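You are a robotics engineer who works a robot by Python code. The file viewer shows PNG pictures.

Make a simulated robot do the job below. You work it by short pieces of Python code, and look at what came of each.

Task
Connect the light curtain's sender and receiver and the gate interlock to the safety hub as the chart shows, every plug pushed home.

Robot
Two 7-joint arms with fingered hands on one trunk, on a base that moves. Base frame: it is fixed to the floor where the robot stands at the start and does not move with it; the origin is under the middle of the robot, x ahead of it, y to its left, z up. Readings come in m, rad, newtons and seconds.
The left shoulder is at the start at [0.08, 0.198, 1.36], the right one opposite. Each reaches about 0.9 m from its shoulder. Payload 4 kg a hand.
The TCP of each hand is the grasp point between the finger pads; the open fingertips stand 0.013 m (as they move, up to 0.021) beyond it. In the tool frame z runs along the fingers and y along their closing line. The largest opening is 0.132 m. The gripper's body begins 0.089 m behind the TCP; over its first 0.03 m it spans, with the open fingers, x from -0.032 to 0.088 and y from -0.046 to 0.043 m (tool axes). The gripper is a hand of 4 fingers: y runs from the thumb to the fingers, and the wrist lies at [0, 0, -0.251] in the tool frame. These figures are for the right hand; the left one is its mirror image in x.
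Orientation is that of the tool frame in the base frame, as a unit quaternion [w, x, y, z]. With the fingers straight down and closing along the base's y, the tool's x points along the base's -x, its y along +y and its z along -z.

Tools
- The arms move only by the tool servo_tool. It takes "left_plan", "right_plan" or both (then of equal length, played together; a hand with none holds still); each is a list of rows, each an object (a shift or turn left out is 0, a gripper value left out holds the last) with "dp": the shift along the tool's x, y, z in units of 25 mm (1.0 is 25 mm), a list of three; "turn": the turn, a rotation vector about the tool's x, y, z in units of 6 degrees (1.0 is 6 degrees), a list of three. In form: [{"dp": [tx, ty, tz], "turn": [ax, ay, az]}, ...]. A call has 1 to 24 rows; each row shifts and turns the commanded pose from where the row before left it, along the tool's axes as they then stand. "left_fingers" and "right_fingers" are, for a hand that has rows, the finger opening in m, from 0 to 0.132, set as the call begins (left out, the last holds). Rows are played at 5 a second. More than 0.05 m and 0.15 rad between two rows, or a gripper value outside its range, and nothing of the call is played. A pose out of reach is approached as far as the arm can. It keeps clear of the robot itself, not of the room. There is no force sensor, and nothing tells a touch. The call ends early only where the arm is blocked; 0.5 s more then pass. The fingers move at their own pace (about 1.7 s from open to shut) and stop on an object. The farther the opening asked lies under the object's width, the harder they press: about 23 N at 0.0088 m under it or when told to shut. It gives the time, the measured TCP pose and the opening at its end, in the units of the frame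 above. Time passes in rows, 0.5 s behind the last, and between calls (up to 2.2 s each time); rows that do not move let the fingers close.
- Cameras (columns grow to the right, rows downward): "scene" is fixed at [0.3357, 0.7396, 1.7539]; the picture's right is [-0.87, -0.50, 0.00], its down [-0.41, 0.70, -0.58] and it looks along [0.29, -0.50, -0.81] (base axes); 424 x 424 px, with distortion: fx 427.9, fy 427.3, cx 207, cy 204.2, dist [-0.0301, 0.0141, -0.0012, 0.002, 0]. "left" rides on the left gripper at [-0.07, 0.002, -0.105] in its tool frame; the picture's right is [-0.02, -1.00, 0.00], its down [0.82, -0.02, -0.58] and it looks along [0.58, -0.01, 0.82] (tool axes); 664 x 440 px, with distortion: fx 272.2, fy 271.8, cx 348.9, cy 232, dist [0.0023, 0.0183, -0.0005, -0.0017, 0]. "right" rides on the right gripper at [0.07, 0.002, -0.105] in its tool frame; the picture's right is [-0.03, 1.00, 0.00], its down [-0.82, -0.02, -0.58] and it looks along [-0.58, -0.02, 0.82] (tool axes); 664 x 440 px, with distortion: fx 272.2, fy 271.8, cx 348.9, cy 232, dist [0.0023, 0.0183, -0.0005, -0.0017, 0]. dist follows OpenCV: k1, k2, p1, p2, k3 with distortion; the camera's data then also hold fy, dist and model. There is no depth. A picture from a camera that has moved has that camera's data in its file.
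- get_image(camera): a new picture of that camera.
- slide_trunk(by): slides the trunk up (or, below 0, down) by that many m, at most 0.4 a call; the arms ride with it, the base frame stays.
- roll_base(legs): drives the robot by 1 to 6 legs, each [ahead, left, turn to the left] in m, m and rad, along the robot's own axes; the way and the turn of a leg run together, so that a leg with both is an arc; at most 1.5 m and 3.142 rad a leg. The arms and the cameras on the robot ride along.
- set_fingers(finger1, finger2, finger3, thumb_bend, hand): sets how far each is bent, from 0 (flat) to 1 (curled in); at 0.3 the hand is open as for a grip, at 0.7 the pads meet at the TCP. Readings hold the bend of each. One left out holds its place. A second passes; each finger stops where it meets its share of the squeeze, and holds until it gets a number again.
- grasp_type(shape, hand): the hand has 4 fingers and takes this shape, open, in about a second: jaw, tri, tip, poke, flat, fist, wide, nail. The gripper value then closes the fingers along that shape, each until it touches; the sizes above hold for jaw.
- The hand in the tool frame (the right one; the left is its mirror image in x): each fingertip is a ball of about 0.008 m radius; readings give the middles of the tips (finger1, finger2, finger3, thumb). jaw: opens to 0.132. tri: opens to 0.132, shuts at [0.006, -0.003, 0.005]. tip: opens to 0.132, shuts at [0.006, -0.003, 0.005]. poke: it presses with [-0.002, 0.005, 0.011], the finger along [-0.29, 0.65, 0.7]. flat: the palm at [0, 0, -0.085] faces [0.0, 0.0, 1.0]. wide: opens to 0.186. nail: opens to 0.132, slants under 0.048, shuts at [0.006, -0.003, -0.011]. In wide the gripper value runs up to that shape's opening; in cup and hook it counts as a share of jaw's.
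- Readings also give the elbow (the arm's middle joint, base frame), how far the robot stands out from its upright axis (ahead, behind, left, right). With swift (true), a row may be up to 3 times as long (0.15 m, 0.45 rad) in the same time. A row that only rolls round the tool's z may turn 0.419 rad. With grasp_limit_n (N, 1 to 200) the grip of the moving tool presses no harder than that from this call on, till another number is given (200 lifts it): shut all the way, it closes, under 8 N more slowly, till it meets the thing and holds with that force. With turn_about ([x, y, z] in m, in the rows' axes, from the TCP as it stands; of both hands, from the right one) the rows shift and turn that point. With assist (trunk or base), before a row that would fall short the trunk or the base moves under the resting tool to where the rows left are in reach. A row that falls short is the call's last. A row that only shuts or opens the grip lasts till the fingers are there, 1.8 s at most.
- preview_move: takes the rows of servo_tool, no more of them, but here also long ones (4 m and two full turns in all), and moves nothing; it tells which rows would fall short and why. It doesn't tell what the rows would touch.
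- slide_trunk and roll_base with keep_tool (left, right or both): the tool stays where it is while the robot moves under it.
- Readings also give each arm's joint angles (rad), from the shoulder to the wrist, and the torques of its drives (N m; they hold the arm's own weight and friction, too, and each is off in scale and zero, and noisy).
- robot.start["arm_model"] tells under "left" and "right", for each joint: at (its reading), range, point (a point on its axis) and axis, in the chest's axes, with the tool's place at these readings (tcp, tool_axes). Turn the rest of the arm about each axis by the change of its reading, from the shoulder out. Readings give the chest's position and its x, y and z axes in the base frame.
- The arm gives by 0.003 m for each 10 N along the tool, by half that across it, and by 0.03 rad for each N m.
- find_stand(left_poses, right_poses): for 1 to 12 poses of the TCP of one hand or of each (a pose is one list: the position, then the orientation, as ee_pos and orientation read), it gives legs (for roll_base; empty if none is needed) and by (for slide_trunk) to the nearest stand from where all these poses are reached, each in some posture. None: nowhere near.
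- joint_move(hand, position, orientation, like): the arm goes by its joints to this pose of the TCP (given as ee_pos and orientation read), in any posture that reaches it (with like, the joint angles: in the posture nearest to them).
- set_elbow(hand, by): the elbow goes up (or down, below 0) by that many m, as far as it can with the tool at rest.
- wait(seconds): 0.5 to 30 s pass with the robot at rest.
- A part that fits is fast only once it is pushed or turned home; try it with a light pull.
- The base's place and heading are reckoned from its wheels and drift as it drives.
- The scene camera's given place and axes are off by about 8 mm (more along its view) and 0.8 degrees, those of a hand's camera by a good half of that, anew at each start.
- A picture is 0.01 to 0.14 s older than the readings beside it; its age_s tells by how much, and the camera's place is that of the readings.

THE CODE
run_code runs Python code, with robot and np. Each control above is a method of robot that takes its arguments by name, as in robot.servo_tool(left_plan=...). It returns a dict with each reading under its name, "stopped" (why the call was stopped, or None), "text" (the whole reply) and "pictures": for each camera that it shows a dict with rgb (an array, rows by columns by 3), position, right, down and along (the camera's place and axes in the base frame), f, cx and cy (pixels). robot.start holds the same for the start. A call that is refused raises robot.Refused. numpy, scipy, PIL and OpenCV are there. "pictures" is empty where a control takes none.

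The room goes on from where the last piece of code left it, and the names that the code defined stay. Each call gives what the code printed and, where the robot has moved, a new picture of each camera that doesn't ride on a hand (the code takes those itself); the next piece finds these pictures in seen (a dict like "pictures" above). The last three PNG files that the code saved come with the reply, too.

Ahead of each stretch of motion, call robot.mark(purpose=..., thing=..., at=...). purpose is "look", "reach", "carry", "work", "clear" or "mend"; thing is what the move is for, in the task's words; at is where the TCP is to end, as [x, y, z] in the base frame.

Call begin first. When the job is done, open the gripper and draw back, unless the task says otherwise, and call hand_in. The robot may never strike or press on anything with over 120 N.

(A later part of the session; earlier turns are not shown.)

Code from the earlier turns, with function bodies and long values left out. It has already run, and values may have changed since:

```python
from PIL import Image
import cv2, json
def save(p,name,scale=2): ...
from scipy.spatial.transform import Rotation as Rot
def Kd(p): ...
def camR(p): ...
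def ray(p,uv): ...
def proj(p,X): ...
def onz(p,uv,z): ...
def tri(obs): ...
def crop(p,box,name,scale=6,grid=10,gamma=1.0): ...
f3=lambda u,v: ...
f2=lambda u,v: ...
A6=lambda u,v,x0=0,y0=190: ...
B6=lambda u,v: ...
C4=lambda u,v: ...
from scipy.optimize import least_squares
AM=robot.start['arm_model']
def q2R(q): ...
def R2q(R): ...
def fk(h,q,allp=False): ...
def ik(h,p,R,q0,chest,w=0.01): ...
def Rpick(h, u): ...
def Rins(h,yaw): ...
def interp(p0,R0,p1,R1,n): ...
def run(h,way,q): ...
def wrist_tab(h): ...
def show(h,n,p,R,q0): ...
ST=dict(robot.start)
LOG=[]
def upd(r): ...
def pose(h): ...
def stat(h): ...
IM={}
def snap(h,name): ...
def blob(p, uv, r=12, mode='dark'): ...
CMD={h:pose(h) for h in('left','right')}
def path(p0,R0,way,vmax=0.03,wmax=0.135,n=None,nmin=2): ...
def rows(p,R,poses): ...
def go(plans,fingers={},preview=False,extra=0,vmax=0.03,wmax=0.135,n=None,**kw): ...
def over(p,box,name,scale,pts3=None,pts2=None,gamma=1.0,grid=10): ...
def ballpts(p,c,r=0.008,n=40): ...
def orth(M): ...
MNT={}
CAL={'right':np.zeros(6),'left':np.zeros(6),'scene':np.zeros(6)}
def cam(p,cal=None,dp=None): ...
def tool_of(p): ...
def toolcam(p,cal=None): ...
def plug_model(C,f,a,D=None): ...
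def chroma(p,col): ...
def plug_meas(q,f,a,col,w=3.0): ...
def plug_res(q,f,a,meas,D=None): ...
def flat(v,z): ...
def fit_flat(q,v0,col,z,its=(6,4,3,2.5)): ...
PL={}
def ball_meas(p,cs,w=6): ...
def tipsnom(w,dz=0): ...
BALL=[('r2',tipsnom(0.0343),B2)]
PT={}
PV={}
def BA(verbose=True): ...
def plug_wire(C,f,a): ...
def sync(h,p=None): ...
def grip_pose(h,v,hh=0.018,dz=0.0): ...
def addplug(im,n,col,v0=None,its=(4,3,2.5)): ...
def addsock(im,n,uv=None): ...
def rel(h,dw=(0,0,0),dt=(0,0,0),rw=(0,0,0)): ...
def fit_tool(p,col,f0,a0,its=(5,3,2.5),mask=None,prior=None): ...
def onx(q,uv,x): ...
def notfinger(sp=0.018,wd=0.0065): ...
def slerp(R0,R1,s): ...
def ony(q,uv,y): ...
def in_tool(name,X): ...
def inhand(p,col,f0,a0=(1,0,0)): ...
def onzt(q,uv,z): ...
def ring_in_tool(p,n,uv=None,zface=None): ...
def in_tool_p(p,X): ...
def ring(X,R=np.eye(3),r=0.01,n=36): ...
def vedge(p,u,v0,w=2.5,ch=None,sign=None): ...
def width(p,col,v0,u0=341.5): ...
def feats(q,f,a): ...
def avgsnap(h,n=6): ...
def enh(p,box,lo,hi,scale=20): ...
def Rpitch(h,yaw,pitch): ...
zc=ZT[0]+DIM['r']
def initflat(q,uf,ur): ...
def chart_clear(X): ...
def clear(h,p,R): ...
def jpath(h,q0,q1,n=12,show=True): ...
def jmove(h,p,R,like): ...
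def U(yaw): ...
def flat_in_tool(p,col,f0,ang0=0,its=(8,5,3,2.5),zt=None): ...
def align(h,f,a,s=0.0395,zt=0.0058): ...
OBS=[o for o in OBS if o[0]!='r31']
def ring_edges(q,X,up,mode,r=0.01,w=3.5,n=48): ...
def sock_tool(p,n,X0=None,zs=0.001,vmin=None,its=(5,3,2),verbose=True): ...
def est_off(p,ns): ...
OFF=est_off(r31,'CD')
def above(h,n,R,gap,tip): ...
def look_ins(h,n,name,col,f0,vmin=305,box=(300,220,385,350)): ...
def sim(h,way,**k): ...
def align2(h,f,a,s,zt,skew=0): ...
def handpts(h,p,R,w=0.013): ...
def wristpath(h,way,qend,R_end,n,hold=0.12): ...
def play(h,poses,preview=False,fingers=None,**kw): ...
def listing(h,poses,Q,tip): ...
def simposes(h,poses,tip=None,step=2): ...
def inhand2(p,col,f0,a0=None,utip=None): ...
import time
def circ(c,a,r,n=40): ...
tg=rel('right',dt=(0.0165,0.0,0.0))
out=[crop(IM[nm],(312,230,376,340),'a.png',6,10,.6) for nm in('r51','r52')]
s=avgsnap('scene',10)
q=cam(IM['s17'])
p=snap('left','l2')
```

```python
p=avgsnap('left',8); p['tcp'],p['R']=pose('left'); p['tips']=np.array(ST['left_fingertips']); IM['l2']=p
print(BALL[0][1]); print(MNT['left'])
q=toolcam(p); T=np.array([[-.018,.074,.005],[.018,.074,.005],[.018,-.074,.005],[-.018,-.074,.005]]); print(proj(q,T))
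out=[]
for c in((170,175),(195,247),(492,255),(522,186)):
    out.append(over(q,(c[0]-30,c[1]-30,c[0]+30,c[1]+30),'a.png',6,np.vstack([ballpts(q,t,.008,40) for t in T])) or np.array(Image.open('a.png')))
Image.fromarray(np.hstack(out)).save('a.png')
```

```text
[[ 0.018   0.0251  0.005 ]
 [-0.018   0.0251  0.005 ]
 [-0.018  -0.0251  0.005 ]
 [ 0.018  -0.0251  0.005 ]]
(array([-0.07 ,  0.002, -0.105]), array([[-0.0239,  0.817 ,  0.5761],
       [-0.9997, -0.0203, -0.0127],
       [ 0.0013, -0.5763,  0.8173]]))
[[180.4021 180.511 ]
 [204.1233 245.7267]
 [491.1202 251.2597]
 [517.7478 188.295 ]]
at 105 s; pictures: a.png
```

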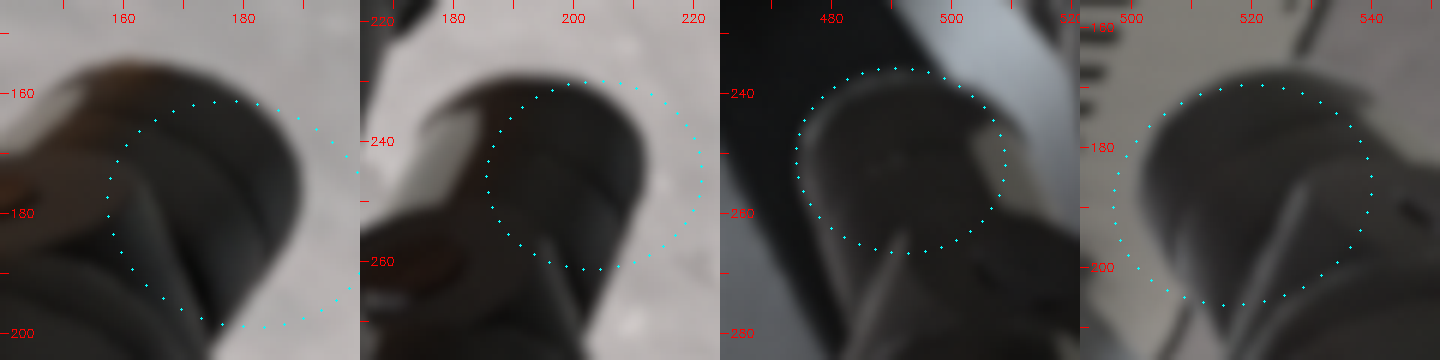

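```python
p=IM['l2']
B=ball_meas(p,[(np.array([168.,175.]),(21,-80,20)),(np.array([195.,245.]),(17,-85,15)),(np.array([492.,254.]),(17,-100,-60)),(np.array([523.,187.]),(21,-190,-100))],w=4)
LB=[('l2',T.copy(),B)]; LOBS=[]; LPL=[]
def ballres(q,T,B):
    out=[]
    for t,P in zip(T,B):
        v=t-q['position']; Dn=np.linalg.norm(v); K,dd=Kd(q); n=cv2.undistortPoints(P[:,None,:].astype(float),K,dd)[:,0]; n=np.c_[n,np.ones(len(n))]@camR(q).T; n/=np.linalg.norm(n,axis=1)[:,None]
        out.append(np.arccos(n@v/Dn)*Dn-0.008)
    return out
def calL():
    rb=lambda e:np.sign(e)*np.sqrt(8*(np.sqrt(1+(e/2)**2)-1))
    ims=sorted({a for a,b,c in LOBS}|{x[0] for x in LPL})
    def f(x,rep=False):
        c=x[:6]; off=x[6:9]; res=[c/np.array([.005,.005,.01,.008,.008,.008]),(off-OFF)/np.array([.002,.002,.0015])]
        dp={n:x[9+6*i:15+6*i] for i,n in enumerate(ims)}
        for n in ims: res.append(dp[n]/np.array([.0008]*3+[.002]*3))
        for a,T,B in LB:
            E=ballres(toolcam(IM[a],c),T,B); res+=[rb(e/.001) for e in E]
            if rep: print(a,[((e*1000).mean().round(2),(e*1000).std().round(2)) for e in E])
        for a,b,uv in LOBS:
            e=proj(cam(IM[a],c,dp[a]),PT[b]+off)-uv; res.append(rb(e/.4))
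            if rep: print(a,b,e.round(2))
        for a,v,m in LPL:
            e=plug_res(cam(IM[a],c,dp[a]),*flat(np.array(v)+np.r_[off[:2],0],zc+off[2]),m); res.append(rb(e/1.2))
            if rep: print(a,'plug',e.mean().round(2),e.std().round(2))
        return np.concatenate(res)
    r=least_squares(f,np.r_[CAL['left'],OFF,np.zeros(6*len(ims))],x_scale=.001); f(r.x,True)
    sd=np.sqrt(np.diag(np.linalg.pinv(r.jac.T@r.jac))); print('cal',r.x[:6],'sd',sd[:6],'off',r.x[6:9]); CAL['left']=r.x[:6]; return r.x
calL()
q=toolcam(p); out=[]
for c in((170,175),(195,247),(492,255),(522,186)):
    over(q,(c[0]-30,c[1]-30,c[0]+30,c[1]+30),'a.png',6,np.vstack([ballpts(q,t,.008,40) for t in T]),np.vstack(B)); out.append(np.array(Image.open('a.png')))
Image.fromarray(np.hstack(out)).save('a.png')
save(IM['l0'],'b.png',1); save(IM['l1'],'c.png',1)
```

```text
l2 [(np.float64(0.09), np.float64(0.15)), (np.float64(-0.06), np.float64(0.1)), (np.float64(-0.08), np.float64(0.95)), (np.float64(0.12), np.float64(0.1))]
cal [ 0.0014  0.0007  0.0066  0.0038  0.0003 -0.0052] sd [0.0011 0.0009 0.0005 0.007  0.0071 0.0028] off [ 0.0015 -0.0005 -0.0007]
at 105 s; pictures: a.png, b.png, c.png
```

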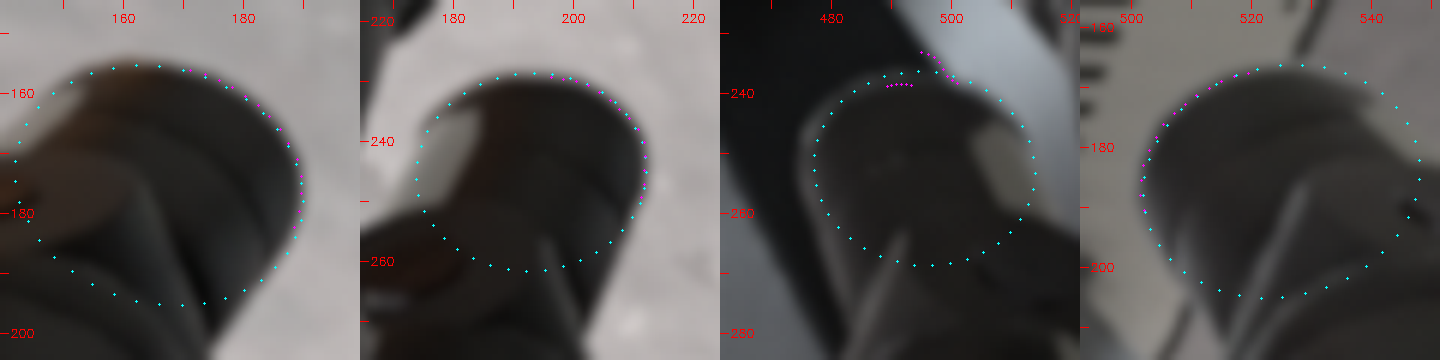

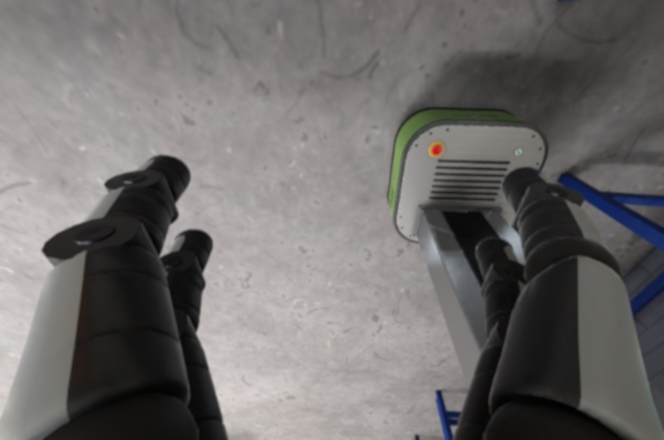

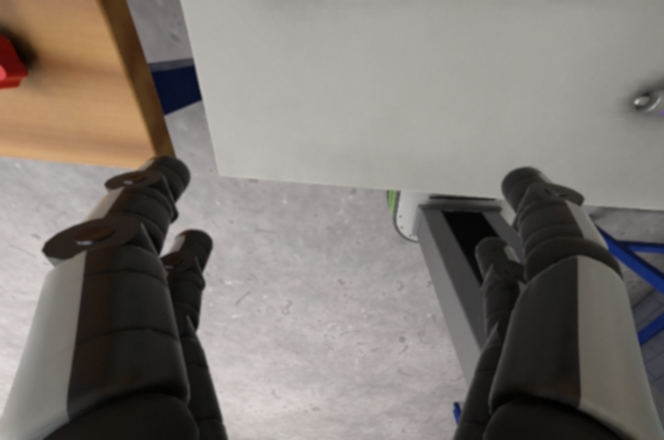

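```python
LB[0][2][2]=np.array([(474.4,252),(474.8,248),(476.5,244),(480,240),(486,237),(490,236.3)])
calL()
PV['pR']=np.array([0.5664,-0.2438,-1.6449]); PV['gR']=np.array([0.5935,0.0465,-1.7757])
def pickpose(h,n,z):
    v=PV[n]; R=Rpick(h,U(v[2])); X=np.r_[v[:2],z]-U(v[2])*0.039+OFF*[1,1,0]; return X,R
chest=np.array(ST['chest position'])
sync('left')
HL=pickpose('left','pL',0.895); HR=pickpose('right','pR',0.895); print(HL[0],HR[0])
sim('left',[HL],vmax=.035,wmax=.14)
rng=np.random.default_rng(0)
def sols(h,p,R,ch,N=25):
    lo,hi=np.array(AM[h]['range']).T; out=[]
    for i in range(N):
        q0=np.r_[0,-0.3,1.0,0.9,rng.uniform(lo[4:],hi[4:])]
        q,e=ik(h,np.array(p),R,q0,ch,0.02); q,e=ik(h,np.array(p),R,q,ch,0.002)
        if e<.002 and not any(np.abs(q[4:]-o[4:]).max()<.8 for o in out): out.append(q)
    for q in out: print(h,q.round(2),'j3pt',fk(h,q,True)[2][2].round(3),'elbow',(fk(h,q,True)[2][3]+ch).round(2))
    return out
sR=sols('right',*HR,chest); sL=sols('left',*HL,chest)
for h in('left','right'): print(h,np.array(AM[h]['axis']).round(2).tolist(),np.array(AM[h]['point']).round(3).tolist(),np.round(AM[h]['at'],2))
```

```text
l2 [(np.float64(0.09), np.float64(0.14)), (np.float64(-0.1), np.float64(0.14)), (np.float64(0.47), np.float64(0.25)), (np.float64(-0.19), np.float64(0.09))]
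cal [ 0.0009  0.0002  0.006  -0.0012  0.0053 -0.005 ] sd [0.0012 0.0009 0.0005 0.007  0.0071 0.0034] off [ 0.0015 -0.0005 -0.0007]
[0.6043 0.3339 0.895 ] [ 0.5708 -0.2054  0.895 ]
rows 14 qmin [-0.15 -0.69  0.72  1.17  0.79 -2.7   0.88] qmax [ 0.61 -0.19  1.53  1.36  1.15 -2.22  2.05] 
 end [-0.15 -0.19  0.72  1.25  0.79 -2.22  0.88] min|j6| 2.22 max step 0.11 err 0.0000 clear [9.    0.169 0.046]
right [ 0.53 -0.37  1.46  0.39  0.56 -1.79  0.11] j3pt [ 0.026 -0.168 -0.157] elbow [ 0.31 -0.05  1.21]
right [ 0.52 -0.3   1.14  0.78  2.48  1.99  2.03] j3pt [ 0.036 -0.174 -0.16 ] elbow [ 0.31 -0.05  1.17]
left [-0.15 -0.46  1.47  0.5   2.57  1.82  2.66] j3pt [ 0.005  0.208 -0.151] elbow [0.31 0.38 1.2 ]
left [-0.15 -0.46  1.52  0.42  0.56 -1.79  0.65] j3pt [ 0.004  0.208 -0.15 ] elbow [0.31 0.38 1.21]
left [[-0.0, -0.0, 1.0], [0.6, -0.8, 0.0], [0.6, -0.8, 0.0], [0.6, -0.8, 0.0], [-0.73, -0.55, -0.41], [-0.38, -0.78, 0.5], [-0.0, -0.0, 1.0]] [[0.078, 0.196, 0.1], [0.078, 0.196, 0.0], [-0.008, 0.131, -0.128], [0.111, 0.221, -0.212], [0.194, 0.284, -0.205], [0.344, 0.398, -0.12], [0.345, 0.398, -0.19]] [ 0.65 -0.7   1.55  1.15  1.1  -2.64  2.02]
right [[0.0, 0.0, -1.0], [0.54, -0.84, 0.0], [0.54, -0.84, 0.0], [0.54, -0.84, 0.0], [0.74, 0.47, 0.47], [0.58, 0.65, -0.5], [0.0, 0.0, -1.0]] [[0.078, -0.199, 0.1], [0.078, -0.199, 0.0], [0.017, -0.238, -0.151], [0.144, -0.157, -0.232], [0.231, -0.101, -0.218], [0.386, -0.003, -0.12], [0.386, -0.003, -0.19]] [-0.57 -0.45  1.32  1.2   1.85  2.86  0.84]
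at 105 s; pictures: none, as the robot has not moved
```

```python
q=cam(IM['s17'])
for z in(0.905,0.915,0.925): print(z,[onz(q,uv,z)[:2].round(3).tolist() for uv in((48,226),(58,235),(50,244),(39,234))])
print('gate top',[onz(q,uv,0.889)[:2].round(3).tolist() for uv in((69,210),(84,220),(54,246))])
print('hub top',[onz(q,uv,0.889)[:2].round(3).tolist() for uv in((123,213),(144,227),(201.5,161),(183,150))])
print('sender top',[onz(q,uv,0.884)[:2].round(3).tolist() for uv in((80.5,263),(100.5,277),(70,310),(50,296))])
tipR=np.array([-0.048,0,-0.0108]); tipL=np.array([0.048,0,-0.0108])
for dch in((0,0,0),(0,0,-.06),(.04,.08,0),(.04,.08,-.03)):
    ch=chest+dch; print('chest',ch.round(3))
    for h,n,yaw in(('left','gate',8),('right','A',5),('right','C',-3),('left','sender',25)):
        R=Rins(h,np.radians(yaw)); P,_=above(h,n,R,-0.02,tipR if h=='right' else tipL); print(n,P.round(3)); sols(h,P,R,ch,8)
crop(IM['s17'],(25,195,100,265),'a.png',12,10,.6)
```

```text
0.905 [[0.923, 0.451], [0.886, 0.457], [0.886, 0.485], [0.926, 0.478]]
0.915 [[0.917, 0.454], [0.88, 0.461], [0.879, 0.488], [0.919, 0.481]]
0.925 [[0.91, 0.457], [0.873, 0.464], [0.873, 0.491], [0.912, 0.484]]
gate top [[0.922, 0.384], [0.871, 0.388], [0.885, 0.48]]
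hub top [[0.802, 0.324], [0.734, 0.331], [0.722, 0.082], [0.786, 0.073]]
sender top [[0.806, 0.482], [0.745, 0.486], [0.753, 0.58], [0.811, 0.578]]
chest [0.14  0.196 1.411]
gate [0.916 0.412 0.918]
A [0.79  0.293 0.917]
C [0.784 0.2   0.917]
right [-0.6   0.25  0.14  0.63  0.72  0.96  0.53] j3pt [ 0.113 -0.175 -0.163] elbow [0.33 0.08 1.11]
right [-0.6   0.21  0.28  0.5  -1.93 -0.99 -2.05] j3pt [ 0.108 -0.178 -0.164] elbow [0.34 0.08 1.12]
sender [0.791 0.507 0.913]
left [0.02 0.06 0.25 0.74 0.53 0.76 0.76] j3pt [ 0.089  0.197 -0.167] elbow [0.32 0.4  1.1 ]
left [ 0.02  0.01  0.42  0.57 -2.24 -0.8  -1.93] j3pt [ 0.081  0.197 -0.168] elbow [0.32 0.4  1.11]
chest [0.14  0.196 1.351]
gate [0.916 0.412 0.918]
left [-0.04  0.36  0.29  0.48  0.25  0.55  1.08] j3pt [ 0.137  0.195 -0.157] elbow [0.41 0.39 1.08]
left [-0.04  0.37  0.25  0.52 -2.6  -0.54 -1.8 ] j3pt [ 0.138  0.194 -0.156] elbow [0.41 0.39 1.08]
A [0.79  0.293 0.917]
right [-0.71  0.21  0.28  0.72  0.91  0.82  0.35] j3pt [ 0.105 -0.175 -0.164] elbow [0.33 0.09 1.06]
right [-0.71  0.15  0.69  0.21 -1.94 -0.91 -2.13] j3pt [ 0.097 -0.182 -0.166] elbow [0.35 0.11 1.1 ]
C [0.784 0.2   0.917]
right [-0.6  -0.03  0.51  0.76 -1.75 -0.84 -2.41] j3pt [ 0.074 -0.201 -0.168] elbow [0.3  0.06 1.05]
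right [-0.6   0.06  0.25  0.98  1.02  0.82  0.22] j3pt [ 0.087 -0.192 -0.167] elbow [0.3  0.05 1.03]
sender [0.791 0.507 0.913]
left [ 0.02 -0.25  1.18  0.04  0.44  0.84  0.83] j3pt [ 0.037  0.196 -0.162] elbow [0.33 0.4  1.12]
chest [0.181 0.276 1.411]
gate [0.916 0.412 0.918]
left [-0.23  0.7  -0.21  0.33  0.27  0.95  0.95] j3pt [ 0.184  0.172 -0.128] elbow [0.47 0.42 1.15]
left [-0.23  0.7  -0.21  0.33 -2.37 -0.95 -1.69] j3pt [ 0.184  0.172 -0.128] elbow [0.47 0.42 1.15]
A [0.79  0.293 0.917]
right [-0.6  -0.06  0.68  0.32 -2.13 -0.93 -1.92] j3pt [ 0.07  -0.204 -0.167] elbow [0.35 0.14 1.13]
right [-0.6  -0.03  0.81  0.06  0.43  1.02  0.8 ] j3pt [ 0.074 -0.201 -0.168] elbow [0.37 0.16 1.15]
C [0.784 0.2   0.917]
right [-0.46 -0.21  0.59  0.64  0.61  0.84  0.66] j3pt [ 0.047 -0.214 -0.164] elbow [0.31 0.11 1.1 ]
right [-0.46 -0.21  0.99  0.04 -2.18 -1.03 -1.77] j3pt [ 0.047 -0.214 -0.164] elbow [0.36 0.13 1.15]
sender [0.791 0.507 0.913]
left [-0.24 -0.09  0.35  0.81  0.78  0.95  0.47] j3pt [ 0.064  0.2   -0.167] elbow [0.32 0.46 1.09]
chest [0.181 0.276 1.381]
gate [0.916 0.412 0.918]
left [-0.23  0.33  0.5   0.08  0.33  0.87  0.91] j3pt [ 0.131  0.184 -0.159] elbow [0.46 0.43 1.13]
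left [-0.23  0.3   0.28  0.47 -2.29 -0.73 -1.95] j3pt [ 0.127  0.185 -0.16 ] elbow [0.43 0.43 1.1 ]
A [0.79  0.293 0.917]
right [-0.6  -0.17  1.04  0.03  0.49  0.96  0.76] j3pt [ 0.055 -0.215 -0.165] elbow [0.36 0.15 1.13]
right [-0.6  -0.12  0.49  0.79 -1.98 -0.75 -2.23] j3pt [ 0.062 -0.21  -0.167] elbow [0.32 0.12 1.07]
C [0.784 0.2   0.917]
right [-0.46 -0.32  0.71  0.74  0.72  0.77  0.57] j3pt [ 0.031 -0.222 -0.159] elbow [0.3  0.1  1.08]
right [-0.46 -0.21  0.4   1.01 -1.95 -0.72 -2.3 ] j3pt [ 0.047 -0.214 -0.164] elbow [0.29 0.09 1.06]
sender [0.791 0.507 0.913]
left [-0.24 -0.31  0.88  0.47  0.74  0.97  0.5 ] j3pt [ 0.028  0.209 -0.159] elbow [0.33 0.46 1.1 ]
left [-0.24 -0.29  1.13  0.04 -1.96 -1.08 -1.92] j3pt [ 0.032  0.208 -0.161] elbow [0.36 0.45 1.14]
at 105 s; pictures: a.png
```

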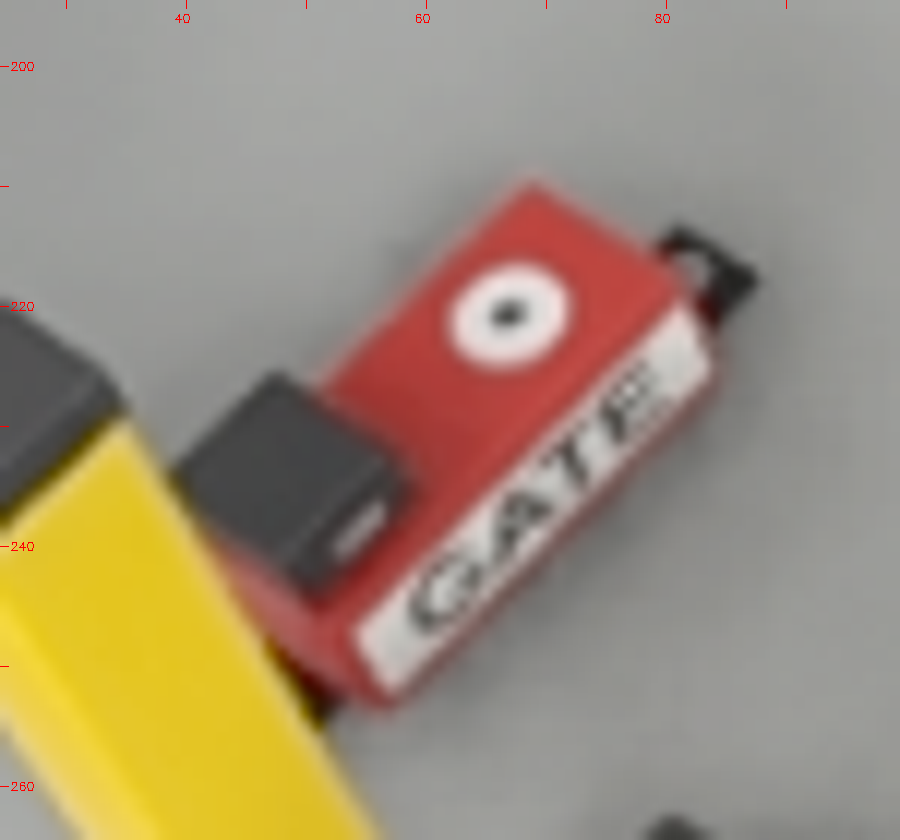

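```python
tg=rel('right',dt=(-0.003,0,0))
end=tg[0]+tg[1]@np.array([0.012,-0.003,-0.065])
robot.mark(purpose='clear',thing="orange plug in the receiver",at=[float(x) for x in end])
go({'right':[tg]},{'right':0.023},n=1,extra=3)
p=snap('right','r53'); save(p,'a.png')
```

```text
right err mm [-0.3  1.1  0.2] deg [ 0.06 -0.1  -0.07]
right t 106.7 p [ 0.7561 -0.1029  0.9243] z [ 0.9058 -0.4237  0.0011] x [-0.0017 -0.0011  1.    ] w 0.0239 
  q [-0.014, -0.232, 0.714, 0.534, 0.524, 0.813, 0.754] tau [-0.29, 7.94, 10.25, 5.66, -0.34, 0.65, 0.03] elbow [0.29, 0.0006, 1.1174] chest [0.1388, 0.197, 1.4133] 
  tips [[0.0177, 0.0197, -0.011], [-0.0172, 0.02, -0.0111], [-0.018, -0.0203, -0.0111], [0.0177, -0.0195, -0.0098]] [0.68, 0.68, 0.68, 0.53]
at 107 s; pictures: scene, a.png
```

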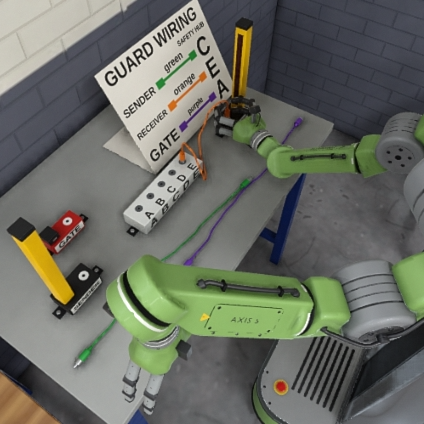

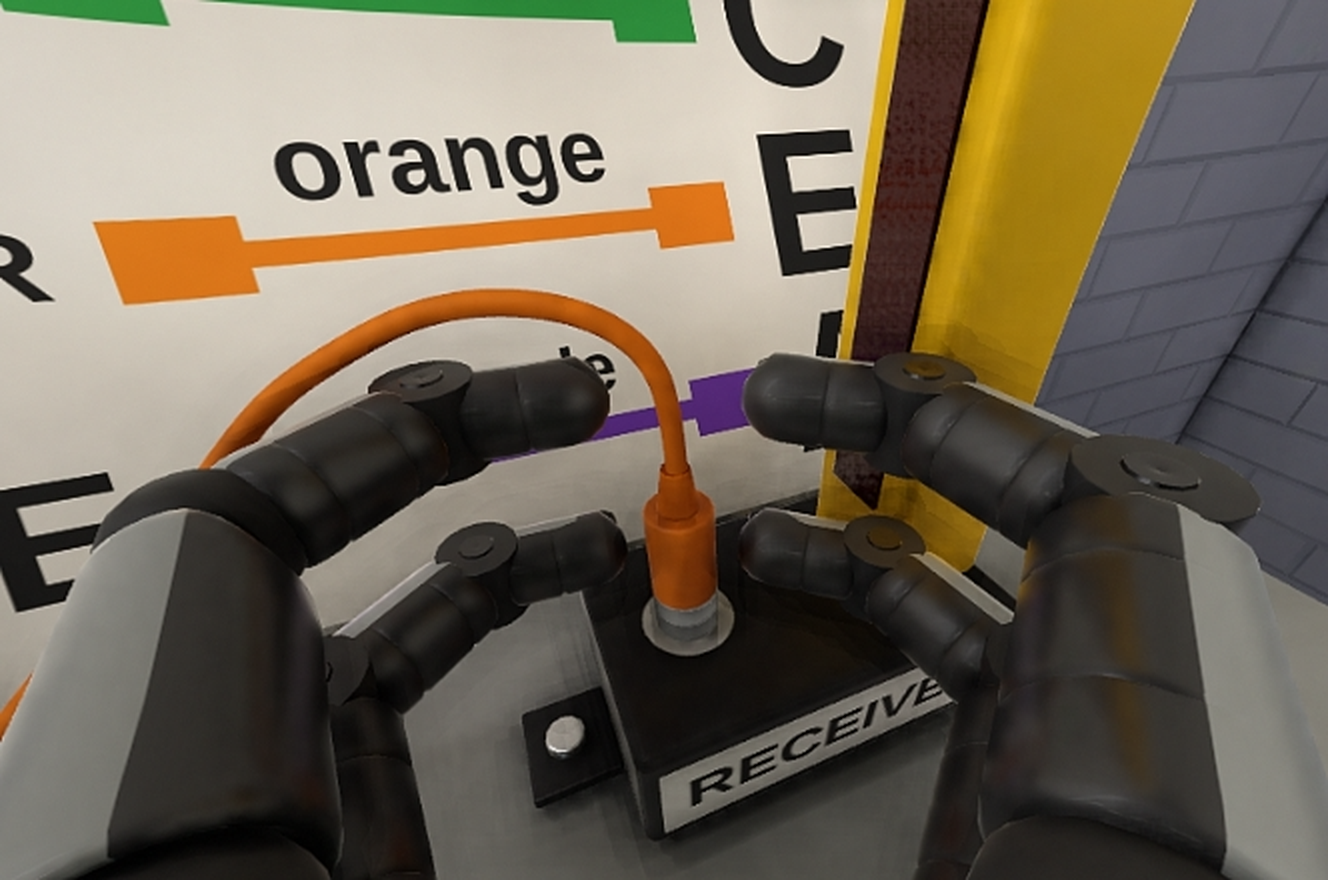

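```python
go({'right':[rel('right',dt=(0.012,-0.002,-0.062))]},n=5)
p=snap('right','r54'); save(p,'a.png')
HL=pickpose('left','pL',0.955); HR=pickpose('right','pR',0.955)
PR,QR=wristpath('right',[(0.635,-0.115,0.965),HR[0]],[0.53,-0.37,1.46,0.39,0.56,-2.1,0.11],HR[1],24,0)
simposes('right',PR)
for h,H in(('right',HR),('left',HL)): sols(h,H[0]-[0,0,.108],H[1],chest-[0,0,.06],8)
```

```text
right err mm [ 0.5  0.3 -0.2] deg [ 0.08 -0.02 -0.24]
right t 108.2 p [ 0.7016 -0.0757  0.9359] z [ 0.9045 -0.4264 -0.0003] x [-0.0003 -0.0014  1.    ] w 0.0238 
  q [-0.129, -0.496, 0.873, 0.651, 0.649, 0.887, 0.616] tau [-0.02, 6.05, 9.47, 5.38, -0.54, 0.65, 0.07] elbow [0.2309, 0.0015, 1.1263] chest [0.1386, 0.1979, 1.4152] 
  tips [[0.0177, 0.0197, -0.011], [-0.0172, 0.02, -0.0111], [-0.0178, -0.0194, -0.011], [0.0182, -0.0193, -0.0109]] [0.69, 0.68, 0.69, 0.53]
[ 0.693 -0.078  0.942] [-0.06 -0.63  0.98  0.72  0.65  0.71  0.59] j3pt [-0.02  -0.205] [0.134 0.069 0.046]  0.08 
[ 0.682 -0.083  0.949] [ 0.03 -0.8   1.13  0.8   0.67  0.45  0.54] j3pt [-0.042 -0.195] [0.151 0.072 0.062]  0.09 
[ 0.67  -0.089  0.956] [ 0.13 -0.96  1.28  0.85  0.69  0.2   0.49] j3pt [-0.058 -0.181] [0.168 0.075 0.069]  0.09 
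[ 0.658 -0.097  0.961] [ 0.23 -1.09  1.45  0.86  0.67 -0.04  0.46] j3pt [-0.067 -0.165] [0.183 0.077 0.077]  0.09 
[ 0.647 -0.106  0.964] [ 0.32 -1.15  1.51  0.94  0.6  -0.33  0.51] j3pt [-0.067 -0.15 ] [0.195 0.079 0.082]  0.09 
[ 0.635 -0.115  0.965] [ 0.4  -1.15  1.54  1.01  0.61 -0.63  0.5 ] j3pt [-0.063 -0.139] [0.203 0.082 0.087]  0.10 
[ 0.623 -0.126  0.965] [ 0.46 -1.13  1.62  0.98  0.64 -0.9   0.46] j3pt [-0.058 -0.131] [0.209 0.085 0.091]  0.10 
[ 0.612 -0.14   0.965] [ 0.51 -1.04  1.66  0.93  0.66 -1.19  0.42] j3pt [-0.048 -0.128] [0.213 0.088 0.097]  0.11 
[ 0.601 -0.155  0.963] [ 0.54 -0.89  1.66  0.84  0.69 -1.46  0.39] j3pt [-0.034 -0.131] [0.214 0.088 0.102]  0.11 
[ 0.589 -0.173  0.961] [ 0.55 -0.72  1.66  0.7   0.7  -1.7   0.34] j3pt [-0.016 -0.141] [0.216 0.087 0.106]  0.12 
[ 0.578 -0.192  0.958] [ 0.54 -0.53  1.61  0.55  0.68 -1.89  0.26] j3pt [ 0.006 -0.155] [0.215 0.089 0.107]  0.13 
[ 0.571 -0.205  0.955] [ 0.53 -0.4   1.56  0.47  0.65 -1.99  0.2 ] j3pt [ 0.021 -0.165] [0.213 0.092 0.106]  0.06 
right [ 0.52 -0.38  1.47  0.43  0.58 -1.84  0.13] j3pt [ 0.025 -0.167 -0.156] elbow [ 0.31 -0.05  1.15]
left [-0.15 -0.48  1.6   0.36  0.56 -1.79  0.65] j3pt [ 0.002  0.208 -0.149] elbow [0.31 0.38 1.16]
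at 108 s; pictures: scene, a.png
```

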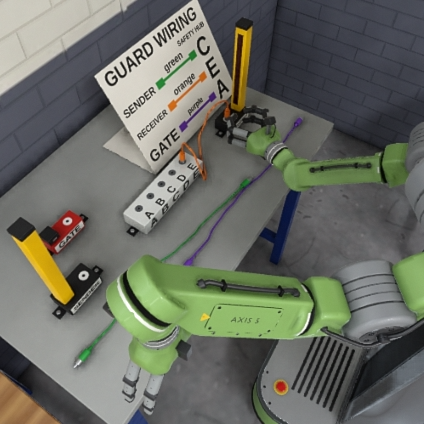

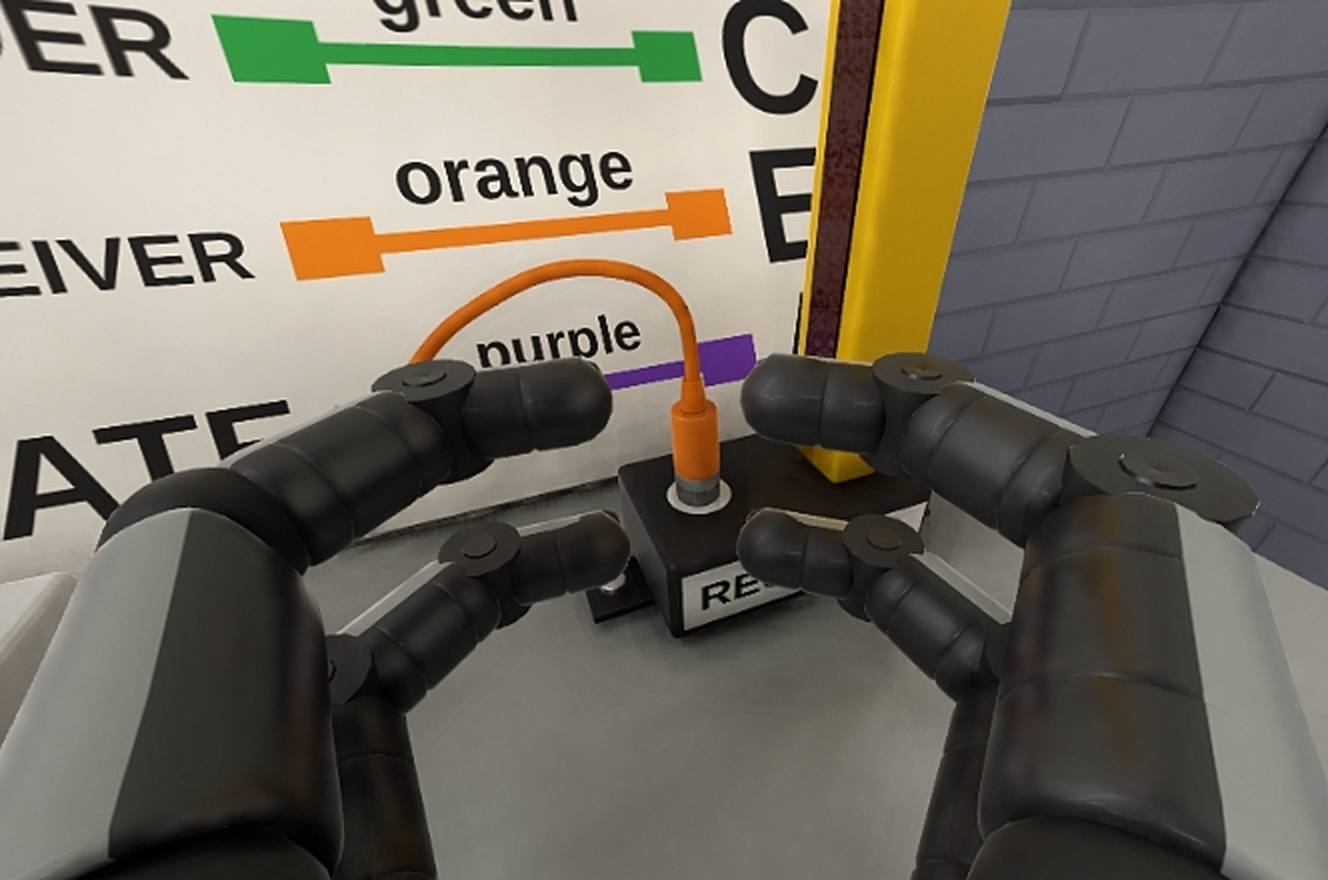

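```python
def boxd(X,lo,hi):
    d=np.maximum(np.maximum(lo-X,X-hi),0); return np.linalg.norm(d,axis=-1)
BOX={'postR':((.7295,-.1755,.85),(.7595,-.1455,1.16)),'postS':((.768,.547,.85),(.802,.58,1.16)),'hub':((.722,.075,.85),(.802,.331,.89)),'recv':((.712,-.18,.85),(.775,-.075,.886)),'sender':((.745,.482,.85),(.811,.58,.886)),'gate':((.871,.384,.85),(.93,.49,.891)),'head':((.893,.451,.85),(.922,.481,.911)),'table':((.49,-.27,.80),(1.2,.70,.852)),
 'oE':((.70,.085,.85),(.775,.12,.995)),'oR':((.735,-.108,.85),(.79,.06,.995))}
def bodypts(h,q,ch):
    p,R,P=fk(h,q,True); p=p+ch; P=P+ch; L=handpts(h,p,R); L[-3:]=[(p+R@[0,0,-.115],.044),(p+R@[0,0,-.18],.037),(p+R@[0,0,-.251],.05)]
    L+=[(P[3]+(P[5]-P[3])*t,.05) for t in(0,.35,.7)]
    X=np.array([a for a,r in L]); r=np.array([r for a,r in L]); return p,R,P,X,r
def gaps(h,q,ch,plug=False):
    p,R,P,X,r=bodypts(h,q,ch)
    if plug: X=np.vstack([X,p+R@(tipR if h=='right' else tipL)]); r=np.r_[r,.003]
    g={k:(boxd(X,np.array(lo),np.array(hi))-r).min() for k,(lo,hi) in BOX.items()}
    m=X[:,1]-r<0.18; g['chart']=min([chart_clear(x)-rr for x,rr in zip(X[m],r[m])]+[9]); return g,p,R,P
def jplan(h,pR,qend,n,mid=(),margin=.035,plug=False,ch=None,start=None,zmin=None,wT=1.0):
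    ch=np.array(ST['chest position']) if ch is None else ch
    p0,R0=CMD[h] if start is None else start[:2]; qs=np.array(ST[h+'_joint angles']) if start is None else start[2]
    q0,_=ik(h,p0,R0,qs,ch,0.003); q1,e=ik(h,np.array(pR[0]),pR[1],np.array(qend),ch,0.02); q1,e=ik(h,np.array(pR[0]),pR[1],q1,ch,0.001)
    assert e<.002,e
    lo,hi=np.array(AM[h]['range']).T
    Qf=lambda a,S:q0+np.outer(S,q1-q0)+np.outer(np.sin(np.pi*S),a[:7])+np.outer(np.sin(2*np.pi*S),a[7:14])
    S=np.linspace(0,1,15); g0=gaps(h,q0,ch,plug)[0]; g1=gaps(h,q1,ch,plug)[0]
    def f(a):
        Q=Qf(a,S); res=[a[:7]*.25,a[7:14]*.7]; Ps=[]
        for s,q in zip(S,Q):
            g,p,R,P=gaps(h,q,ch,plug); Ps.append(p)
            res.append([60*min(0,g[k]-min(margin,g0[k]+.25*s,g1[k]+.25*(1-s))) for k in g])
            res.append([60*min(0,P[2][0]-ch[0]+(.008 if q[0]>-.05 else .03))]); res.append(5*np.minimum(0,np.minimum(q-lo,hi-q)-.08)*(0<s<1))
        Ps=np.array(Ps); res.append(wT*6*np.diff(Ps,axis=0).ravel()); res.append(wT*20*np.diff(Ps,2,axis=0).ravel())
        for s,X,w in mid: res.append(np.array(w)*(fk(h,Qf(a,np.array([s]))[0])[0]+ch-X))
        return np.concatenate(res)
    a=least_squares(f,np.zeros(14),max_nfev=25).x
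    D=np.linspace(0,1,200); K=[fk(h,q) for q in Qf(a,D)]; PP=np.array([k[0] for k in K]); RRR=Rot.from_matrix(np.array([k[1] for k in K]))
    ds=np.maximum(np.linalg.norm(np.diff(PP,axis=0),axis=1)/.035,np.maximum((RRR[1:]*RRR[:-1].inv()).magnitude()/.135,np.abs(np.diff(Qf(a,D),axis=0)).max(1)/.15)); c=np.r_[0,np.cumsum(ds)]
    w=np.ones(n); w[0]=w[-1]=.45; w[1]=w[-2]=.85; T=np.interp(np.cumsum(w)/w.sum()*c[-1],c,D); Q=Qf(a,T)
    out=[(fk(h,q)[0]+ch,fk(h,q)[1]) for q in Q]; out[-1]=(np.array(pR[0],float),pR[1]); print('rows needed %.1f'%(c[-1]+1.4)); return out,Q
def sim2(h,poses,plug=False,step=2,ch=None,start=None):
    ch=np.array(ST['chest position']) if ch is None else ch
    q=np.array(ST[h+'_joint angles']) if start is None else start[2]; pr=CMD[h] if start is None else start[:2]; Q=[]
    for i,(pp,R_) in enumerate(poses):
        q,e=ik(h,pp,R_,q,ch); g,p,R,P=gaps(h,q,ch,plug); k=min(g,key=g.get); rot=Rot.from_matrix(pr[1].T@R_).magnitude(); pr=(pp,R_); Q.append(q)
        if i%step==step-1 or i==len(poses)-1: print(pp.round(3),'z',R_[:,2].round(2),'x',R_[:,0].round(2),q.round(2),'j3x %.3f'%(P[2][0]-ch[0]),k,'%.3f'%g[k],'%.2f'%rot,'' if e<.002 else 'ERR')
    return np.array(Q)
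t0=time.time()
PR,QR=jplan('right',HR,[0.53,-0.37,1.46,0.39,0.56,-2.0,0.11],24); print(time.time()-t0)
Q=sim2('right',PR)
```

```text
rows needed 23.0
3.968958616256714
[ 0.696 -0.089  0.94 ] z [ 0.92 -0.38  0.  ] x [0.04 0.09 0.99] [-0.03 -0.55  0.88  0.7   0.52  0.78  0.66] j3x -0.009 recv 0.033 0.07 
[ 0.683 -0.11   0.946] z [ 0.94 -0.33 -0.04] x [0.13 0.26 0.96] [ 0.12 -0.66  0.94  0.8   0.34  0.57  0.71] j3x -0.024 recv 0.042 0.11 
[ 0.674 -0.127  0.949] z [ 0.94 -0.3  -0.14] x [0.25 0.39 0.89] [ 0.23 -0.76  1.02  0.9   0.18  0.33  0.78] j3x -0.034 table 0.050 0.10 
[ 0.669 -0.141  0.948] z [ 0.93 -0.27 -0.26] x [0.37 0.49 0.79] [ 0.32 -0.89  1.25  0.8  -0.27  0.16  1.14] j3x -0.045 table 0.051 0.10 
[ 0.665 -0.153  0.945] z [ 0.89 -0.24 -0.39] x [0.46 0.57 0.68] [ 0.39 -1.01  1.66  0.46 -1.09  0.15  1.8 ] j3x -0.054 table 0.054 0.10 
[ 0.659 -0.162  0.942] z [ 0.83 -0.2  -0.53] x [0.51 0.65 0.56] [ 0.44 -1.02  1.66  0.58 -2.52  0.31  2.99] j3x -0.051 table 0.059 0.10 
[ 0.651 -0.17   0.941] z [ 0.74 -0.15 -0.65] x [0.53 0.73 0.43] [ 0.49 -0.98  1.66  0.65 -2.85  0.62  3.  ] j3x -0.045 postR 0.060 0.11 ERR
[ 0.64  -0.178  0.942] z [ 0.63 -0.1  -0.77] x [0.5  0.82 0.29] [ 0.6  -0.91  1.66  0.61 -2.86  0.86  2.68] j3x -0.031 table 0.057 0.12 ERR
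[ 0.624 -0.188  0.944] z [ 0.47 -0.05 -0.88] x [0.41 0.9  0.16] [ 0.68 -0.79  1.66  0.47 -2.86  1.02  2.37] j3x -0.014 table 0.043 0.13 ERR
[ 0.606 -0.197  0.947] z [ 0.29 -0.02 -0.96] x [0.29 0.96 0.07] [ 0.73 -0.48  1.66  0.03 -2.86  1.07  2.12] j3x 0.020 table 0.017 0.13 ERR
[ 0.586 -0.204  0.951] z [ 0.11 -0.   -0.99] x [0.16 0.99 0.01] [ 0.77 -0.52  1.66  0.03 -2.86  1.1   1.93] j3x 0.019 table 0.003 0.11 ERR
[ 0.571 -0.205  0.955] z [ 0.  0. -1.] x [ 0.07  1.   -0.  ] [ 0.79 -0.54  1.66  0.03 -2.86  1.1   1.83] j3x 0.018 table -0.007 0.05 ERR
at 108 s; pictures: none, as the robot has not moved
```

```python
HR=pickpose('right','pR',0.945)
for way in ([(0.69,-0.05,0.93),(0.655,-0.075,0.925),HR[0]],[(0.695,-0.075,0.925),(0.66,-0.10,0.925),HR[0]]):
    PR,QR=wristpath('right',way,[0.53,-0.37,1.46,0.39,0.56,-1.9,0.11],HR[1],24,0)
    Q=sim2('right',PR); print()
print([l for l in LOG if 'blocked' in l or 'itself' in l][:2])
```

```text
[ 0.701 -0.068  0.935] z [ 0.93 -0.35 -0.06] x [0.08 0.06 0.99] [-0.08 -0.58  0.94  0.69  0.64  0.72  0.6 ] j3x -0.013 oR 0.030 0.09 
[ 0.698 -0.058  0.933] z [ 0.96 -0.25 -0.15] x [0.2  0.17 0.96] [-0.02 -0.7   1.06  0.74  0.63  0.48  0.57] j3x -0.029 oR 0.033 0.10 
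[ 0.695 -0.052  0.932] z [ 0.95 -0.16 -0.26] x [0.3  0.29 0.91] [ 0.04 -0.79  1.16  0.78  0.61  0.23  0.54] j3x -0.041 oR 0.036 0.10 
[ 0.691 -0.05   0.93 ] z [ 0.92 -0.09 -0.37] x [0.38 0.41 0.83] [ 0.11 -0.87  1.26  0.81  0.6  -0.03  0.52] j3x -0.049 oR 0.039 0.10 
[ 0.685 -0.052  0.929] z [ 0.87 -0.03 -0.49] x [0.43 0.53 0.73] [ 0.18 -0.91  1.34  0.84  0.6  -0.3   0.48] j3x -0.052 oR 0.041 0.10 
[ 0.677 -0.057  0.927] z [ 0.8   0.02 -0.61] x [0.45 0.65 0.62] [ 0.24 -0.92  1.42  0.84  0.61 -0.56  0.44] j3x -0.052 oR 0.042 0.10 
[ 0.666 -0.066  0.925] z [ 0.7   0.06 -0.72] x [0.44 0.75 0.49] [ 0.29 -0.91  1.5   0.81  0.62 -0.82  0.4 ] j3x -0.048 oR 0.045 0.11 
[ 0.653 -0.076  0.925] z [ 0.57  0.09 -0.81] x [0.39 0.85 0.37] [ 0.33 -0.85  1.56  0.75  0.63 -1.08  0.36] j3x -0.042 oR 0.051 0.11 
[ 0.637 -0.097  0.927] z [ 0.43  0.09 -0.9 ] x [0.31 0.92 0.24] [ 0.37 -0.77  1.61  0.67  0.64 -1.33  0.31] j3x -0.031 oR 0.056 0.11 
[ 0.615 -0.131  0.932] z [ 0.28  0.07 -0.96] x [0.23 0.96 0.14] [ 0.42 -0.66  1.64  0.57  0.64 -1.57  0.27] j3x -0.015 postR 0.062 0.10 
[ 0.589 -0.175  0.94 ] z [ 0.11  0.03 -0.99] x [0.14 0.99 0.05] [ 0.49 -0.51  1.63  0.45  0.63 -1.79  0.21] j3x 0.006 postR 0.078 0.10 
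[ 0.571 -0.205  0.945] z [ 0.  0. -1.] x [ 0.07  1.   -0.  ] [ 0.53 -0.4   1.59  0.38  0.61 -1.91  0.16] j3x 0.022 postR 0.092 0.05 

[ 0.701 -0.076  0.933] z [ 0.93 -0.37 -0.06] x [0.08 0.06 0.99] [-0.07 -0.57  0.94  0.68  0.63  0.73  0.6 ] j3x -0.012 oR 0.029 0.08 
[ 0.7   -0.075  0.929] z [ 0.95 -0.28 -0.15] x [0.21 0.17 0.96] [ 0.01 -0.67  1.04  0.73  0.62  0.48  0.58] j3x -0.025 recv 0.028 0.09 
[ 0.698 -0.075  0.926] z [ 0.94 -0.21 -0.26] x [0.31 0.28 0.91] [ 0.09 -0.75  1.13  0.76  0.6   0.23  0.56] j3x -0.036 recv 0.030 0.10 
[ 0.695 -0.075  0.925] z [ 0.92 -0.14 -0.37] x [0.4  0.39 0.83] [ 0.16 -0.81  1.22  0.8   0.58 -0.03  0.54] j3x -0.042 recv 0.034 0.10 
[ 0.691 -0.077  0.925] z [ 0.87 -0.07 -0.49] x [0.45 0.51 0.73] [ 0.23 -0.85  1.3   0.83  0.59 -0.3   0.5 ] j3x -0.044 oR 0.035 0.10 
[ 0.682 -0.082  0.925] z [ 0.8  -0.01 -0.61] x [0.48 0.62 0.62] [ 0.29 -0.87  1.38  0.84  0.61 -0.57  0.46] j3x -0.044 oR 0.037 0.10 
[ 0.671 -0.091  0.925] z [ 0.7   0.03 -0.72] x [0.48 0.73 0.49] [ 0.34 -0.85  1.46  0.81  0.62 -0.84  0.42] j3x -0.041 oR 0.041 0.11 
[ 0.658 -0.101  0.925] z [ 0.58  0.06 -0.81] x [0.43 0.83 0.37] [ 0.38 -0.8   1.52  0.74  0.64 -1.1   0.37] j3x -0.033 oR 0.047 0.11 
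[ 0.641 -0.119  0.927] z [ 0.43  0.07 -0.9 ] x [0.35 0.9  0.24] [ 0.41 -0.71  1.57  0.66  0.65 -1.35  0.32] j3x -0.022 postR 0.048 0.11 
[ 0.618 -0.147  0.933] z [ 0.28  0.06 -0.96] x [0.26 0.96 0.14] [ 0.45 -0.61  1.6   0.57  0.65 -1.58  0.27] j3x -0.008 postR 0.058 0.11 
[ 0.59  -0.181  0.94 ] z [ 0.11  0.03 -0.99] x [0.15 0.99 0.05] [ 0.5  -0.49  1.6   0.46  0.64 -1.8   0.21] j3x 0.009 postR 0.076 0.11 
[ 0.571 -0.205  0.945] z [ 0.  0. -1.] x [ 0.07  1.   -0.  ] [ 0.53 -0.4   1.58  0.4   0.62 -1.92  0.17] j3x 0.022 postR 0.092 0.05 

["t: 59.0\nleft_ee_pos: [0.5725, 0.5959, 0.9865]\nleft_orientation: [-0.001, 0.001, 1.0, 0.0]\nleft_width: 0.1318\nleft_shape: jaw\nleft_bend: [0.3, 0.3, 0.3, 0.3]\nleft_fingertips: [[-0.0179, 0.0741, 0.005], [0.0176, 0.0737, 0.0051], [0.018, -0.0738, 0.0054], [-0.0176, -0.0746, 0.0051]]\nleft_joint angles: [0.648, -0.702, 1.58, 1.141, 1.164, -2.719, 2.087]\nleft_joint torques: [-0.63, 9.1, 10.09, 4.79, -0.06, -0.05, 0.1]\nleft_elbow: [0.3431, 0.4205, 1.1398]\nright_ee_pos: [0.7459, 0.0295, 0.9333]\nright_orientation: [-0.066, 0.935, 0.245, 0.249]\nright_width: 0.0047\nright_shape: nail\nright_bend: [0.75, 0.73, 0.72, 0.6]\nright_fingertips: [[0.0175, 0.0074, -0.0103], [-0.0179, 0.0119, -0.011], [-0.0177, -0.0135, -0.0122], [0.0184, -0.009, -0.0111]]\nright_joint angles: [0.091, -0.834, 1.679, 0.853, 0.744, -1.51, 1.375]\nright_joint torques: [-0.32, 5.75, 12.67, 6.81, 0.39, 0.57, 0.03]\nright_elbow: [0.3291, -0.0025, 1.1488]\nright joints allow a turn about the tool's z of: [1.571, -4.538]\ntrunk travel left (down, up): [-0.756, 0.084]\nrobot x, y, heading: [0.224, 0.194, -0.002]\nstands out: [0.557, 0.275, 0.483, 0.285]\nchest position: [0.227, 0.197, 1.3456]\nchest axes: [[1.0, -0.0033, -0.0021], [0.0033, 1.0, -0.0003], [0.0021, 0.0003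, 1.0]]\nstopped in row 8 (right hand): the arm was blocked; the commanded pose is now the measured one", "t: 62.3\nleft_ee_pos: [0.5741, 0.5961, 0.9887]\nleft_orientation: [-0.001, 0.001, 1.0, 0.0]\nleft_width: 0.1318\nleft_shape: jaw\nleft_bend: [0.3, 0.3, 0.3, 0.3]\nleft_fingertips: [[-0.0179, 0.0741, 0.005], [0.0176, 0.0737, 0.0051], [0.018, -0.0738, 0.0054], [-0.0176, -0.0746, 0.0051]]\nleft_joint angles: [0.648, -0.707, 1.595, 1.133, 1.171, -2.728, 2.094]\nleft_joint torques: [0.21, 9.16, 9.69, 5.14, -0.1, 0.11, 0.07]\nleft_elbow: [0.3424, 0.4192, 1.1375]\nright_ee_pos: [0.7591, 0.0431, 0.9432]\nright_orientation: [-0.095, 0.899, 0.239, 0.354]\nright_width: 0.0047\nright_shape: nail\nright_bend: [0.75, 0.73, 0.72, 0.6]\nright_fingertips: [[0.0175, 0.0074, -0.0103], [-0.0179, 0.0119, -0.011], [-0.0177, -0.0135, -0.0122], [0.0184, -0.009, -0.0111]]\nright_joint angles: [0.134, -0.906, 1.576, 1.007, 0.848, -1.285, 1.175]\nright_joint torques: [4.62, 3.56, 11.47, 6.89, 0.57, 0.71, 0.0]\nright_elbow: [0.304, -0.0006, 1.1302]\nright joints allow a turn about the tool's z of: [0.524, -4.363]\ntrunk travel left (down, up): [-0.753, 0.087]\nrobot x, y, heading: [0.2241, 0.194, -0.002]\nstands out: [0.566, 0.275, 0.483, 0.292]\nchest position: [0.2251, 0.1975, 1.3445]\nchest axes: [[1.0, -0.0032, -0.0012], [0.0032, 1.0, -0.0003], [0.0012, 0.0003, 1.0]]\nstopped in row 5 (right hand): the arm was blocked; the commanded pose is now the measured one"]
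at 108 s; pictures: none, as the robot has not moved
```

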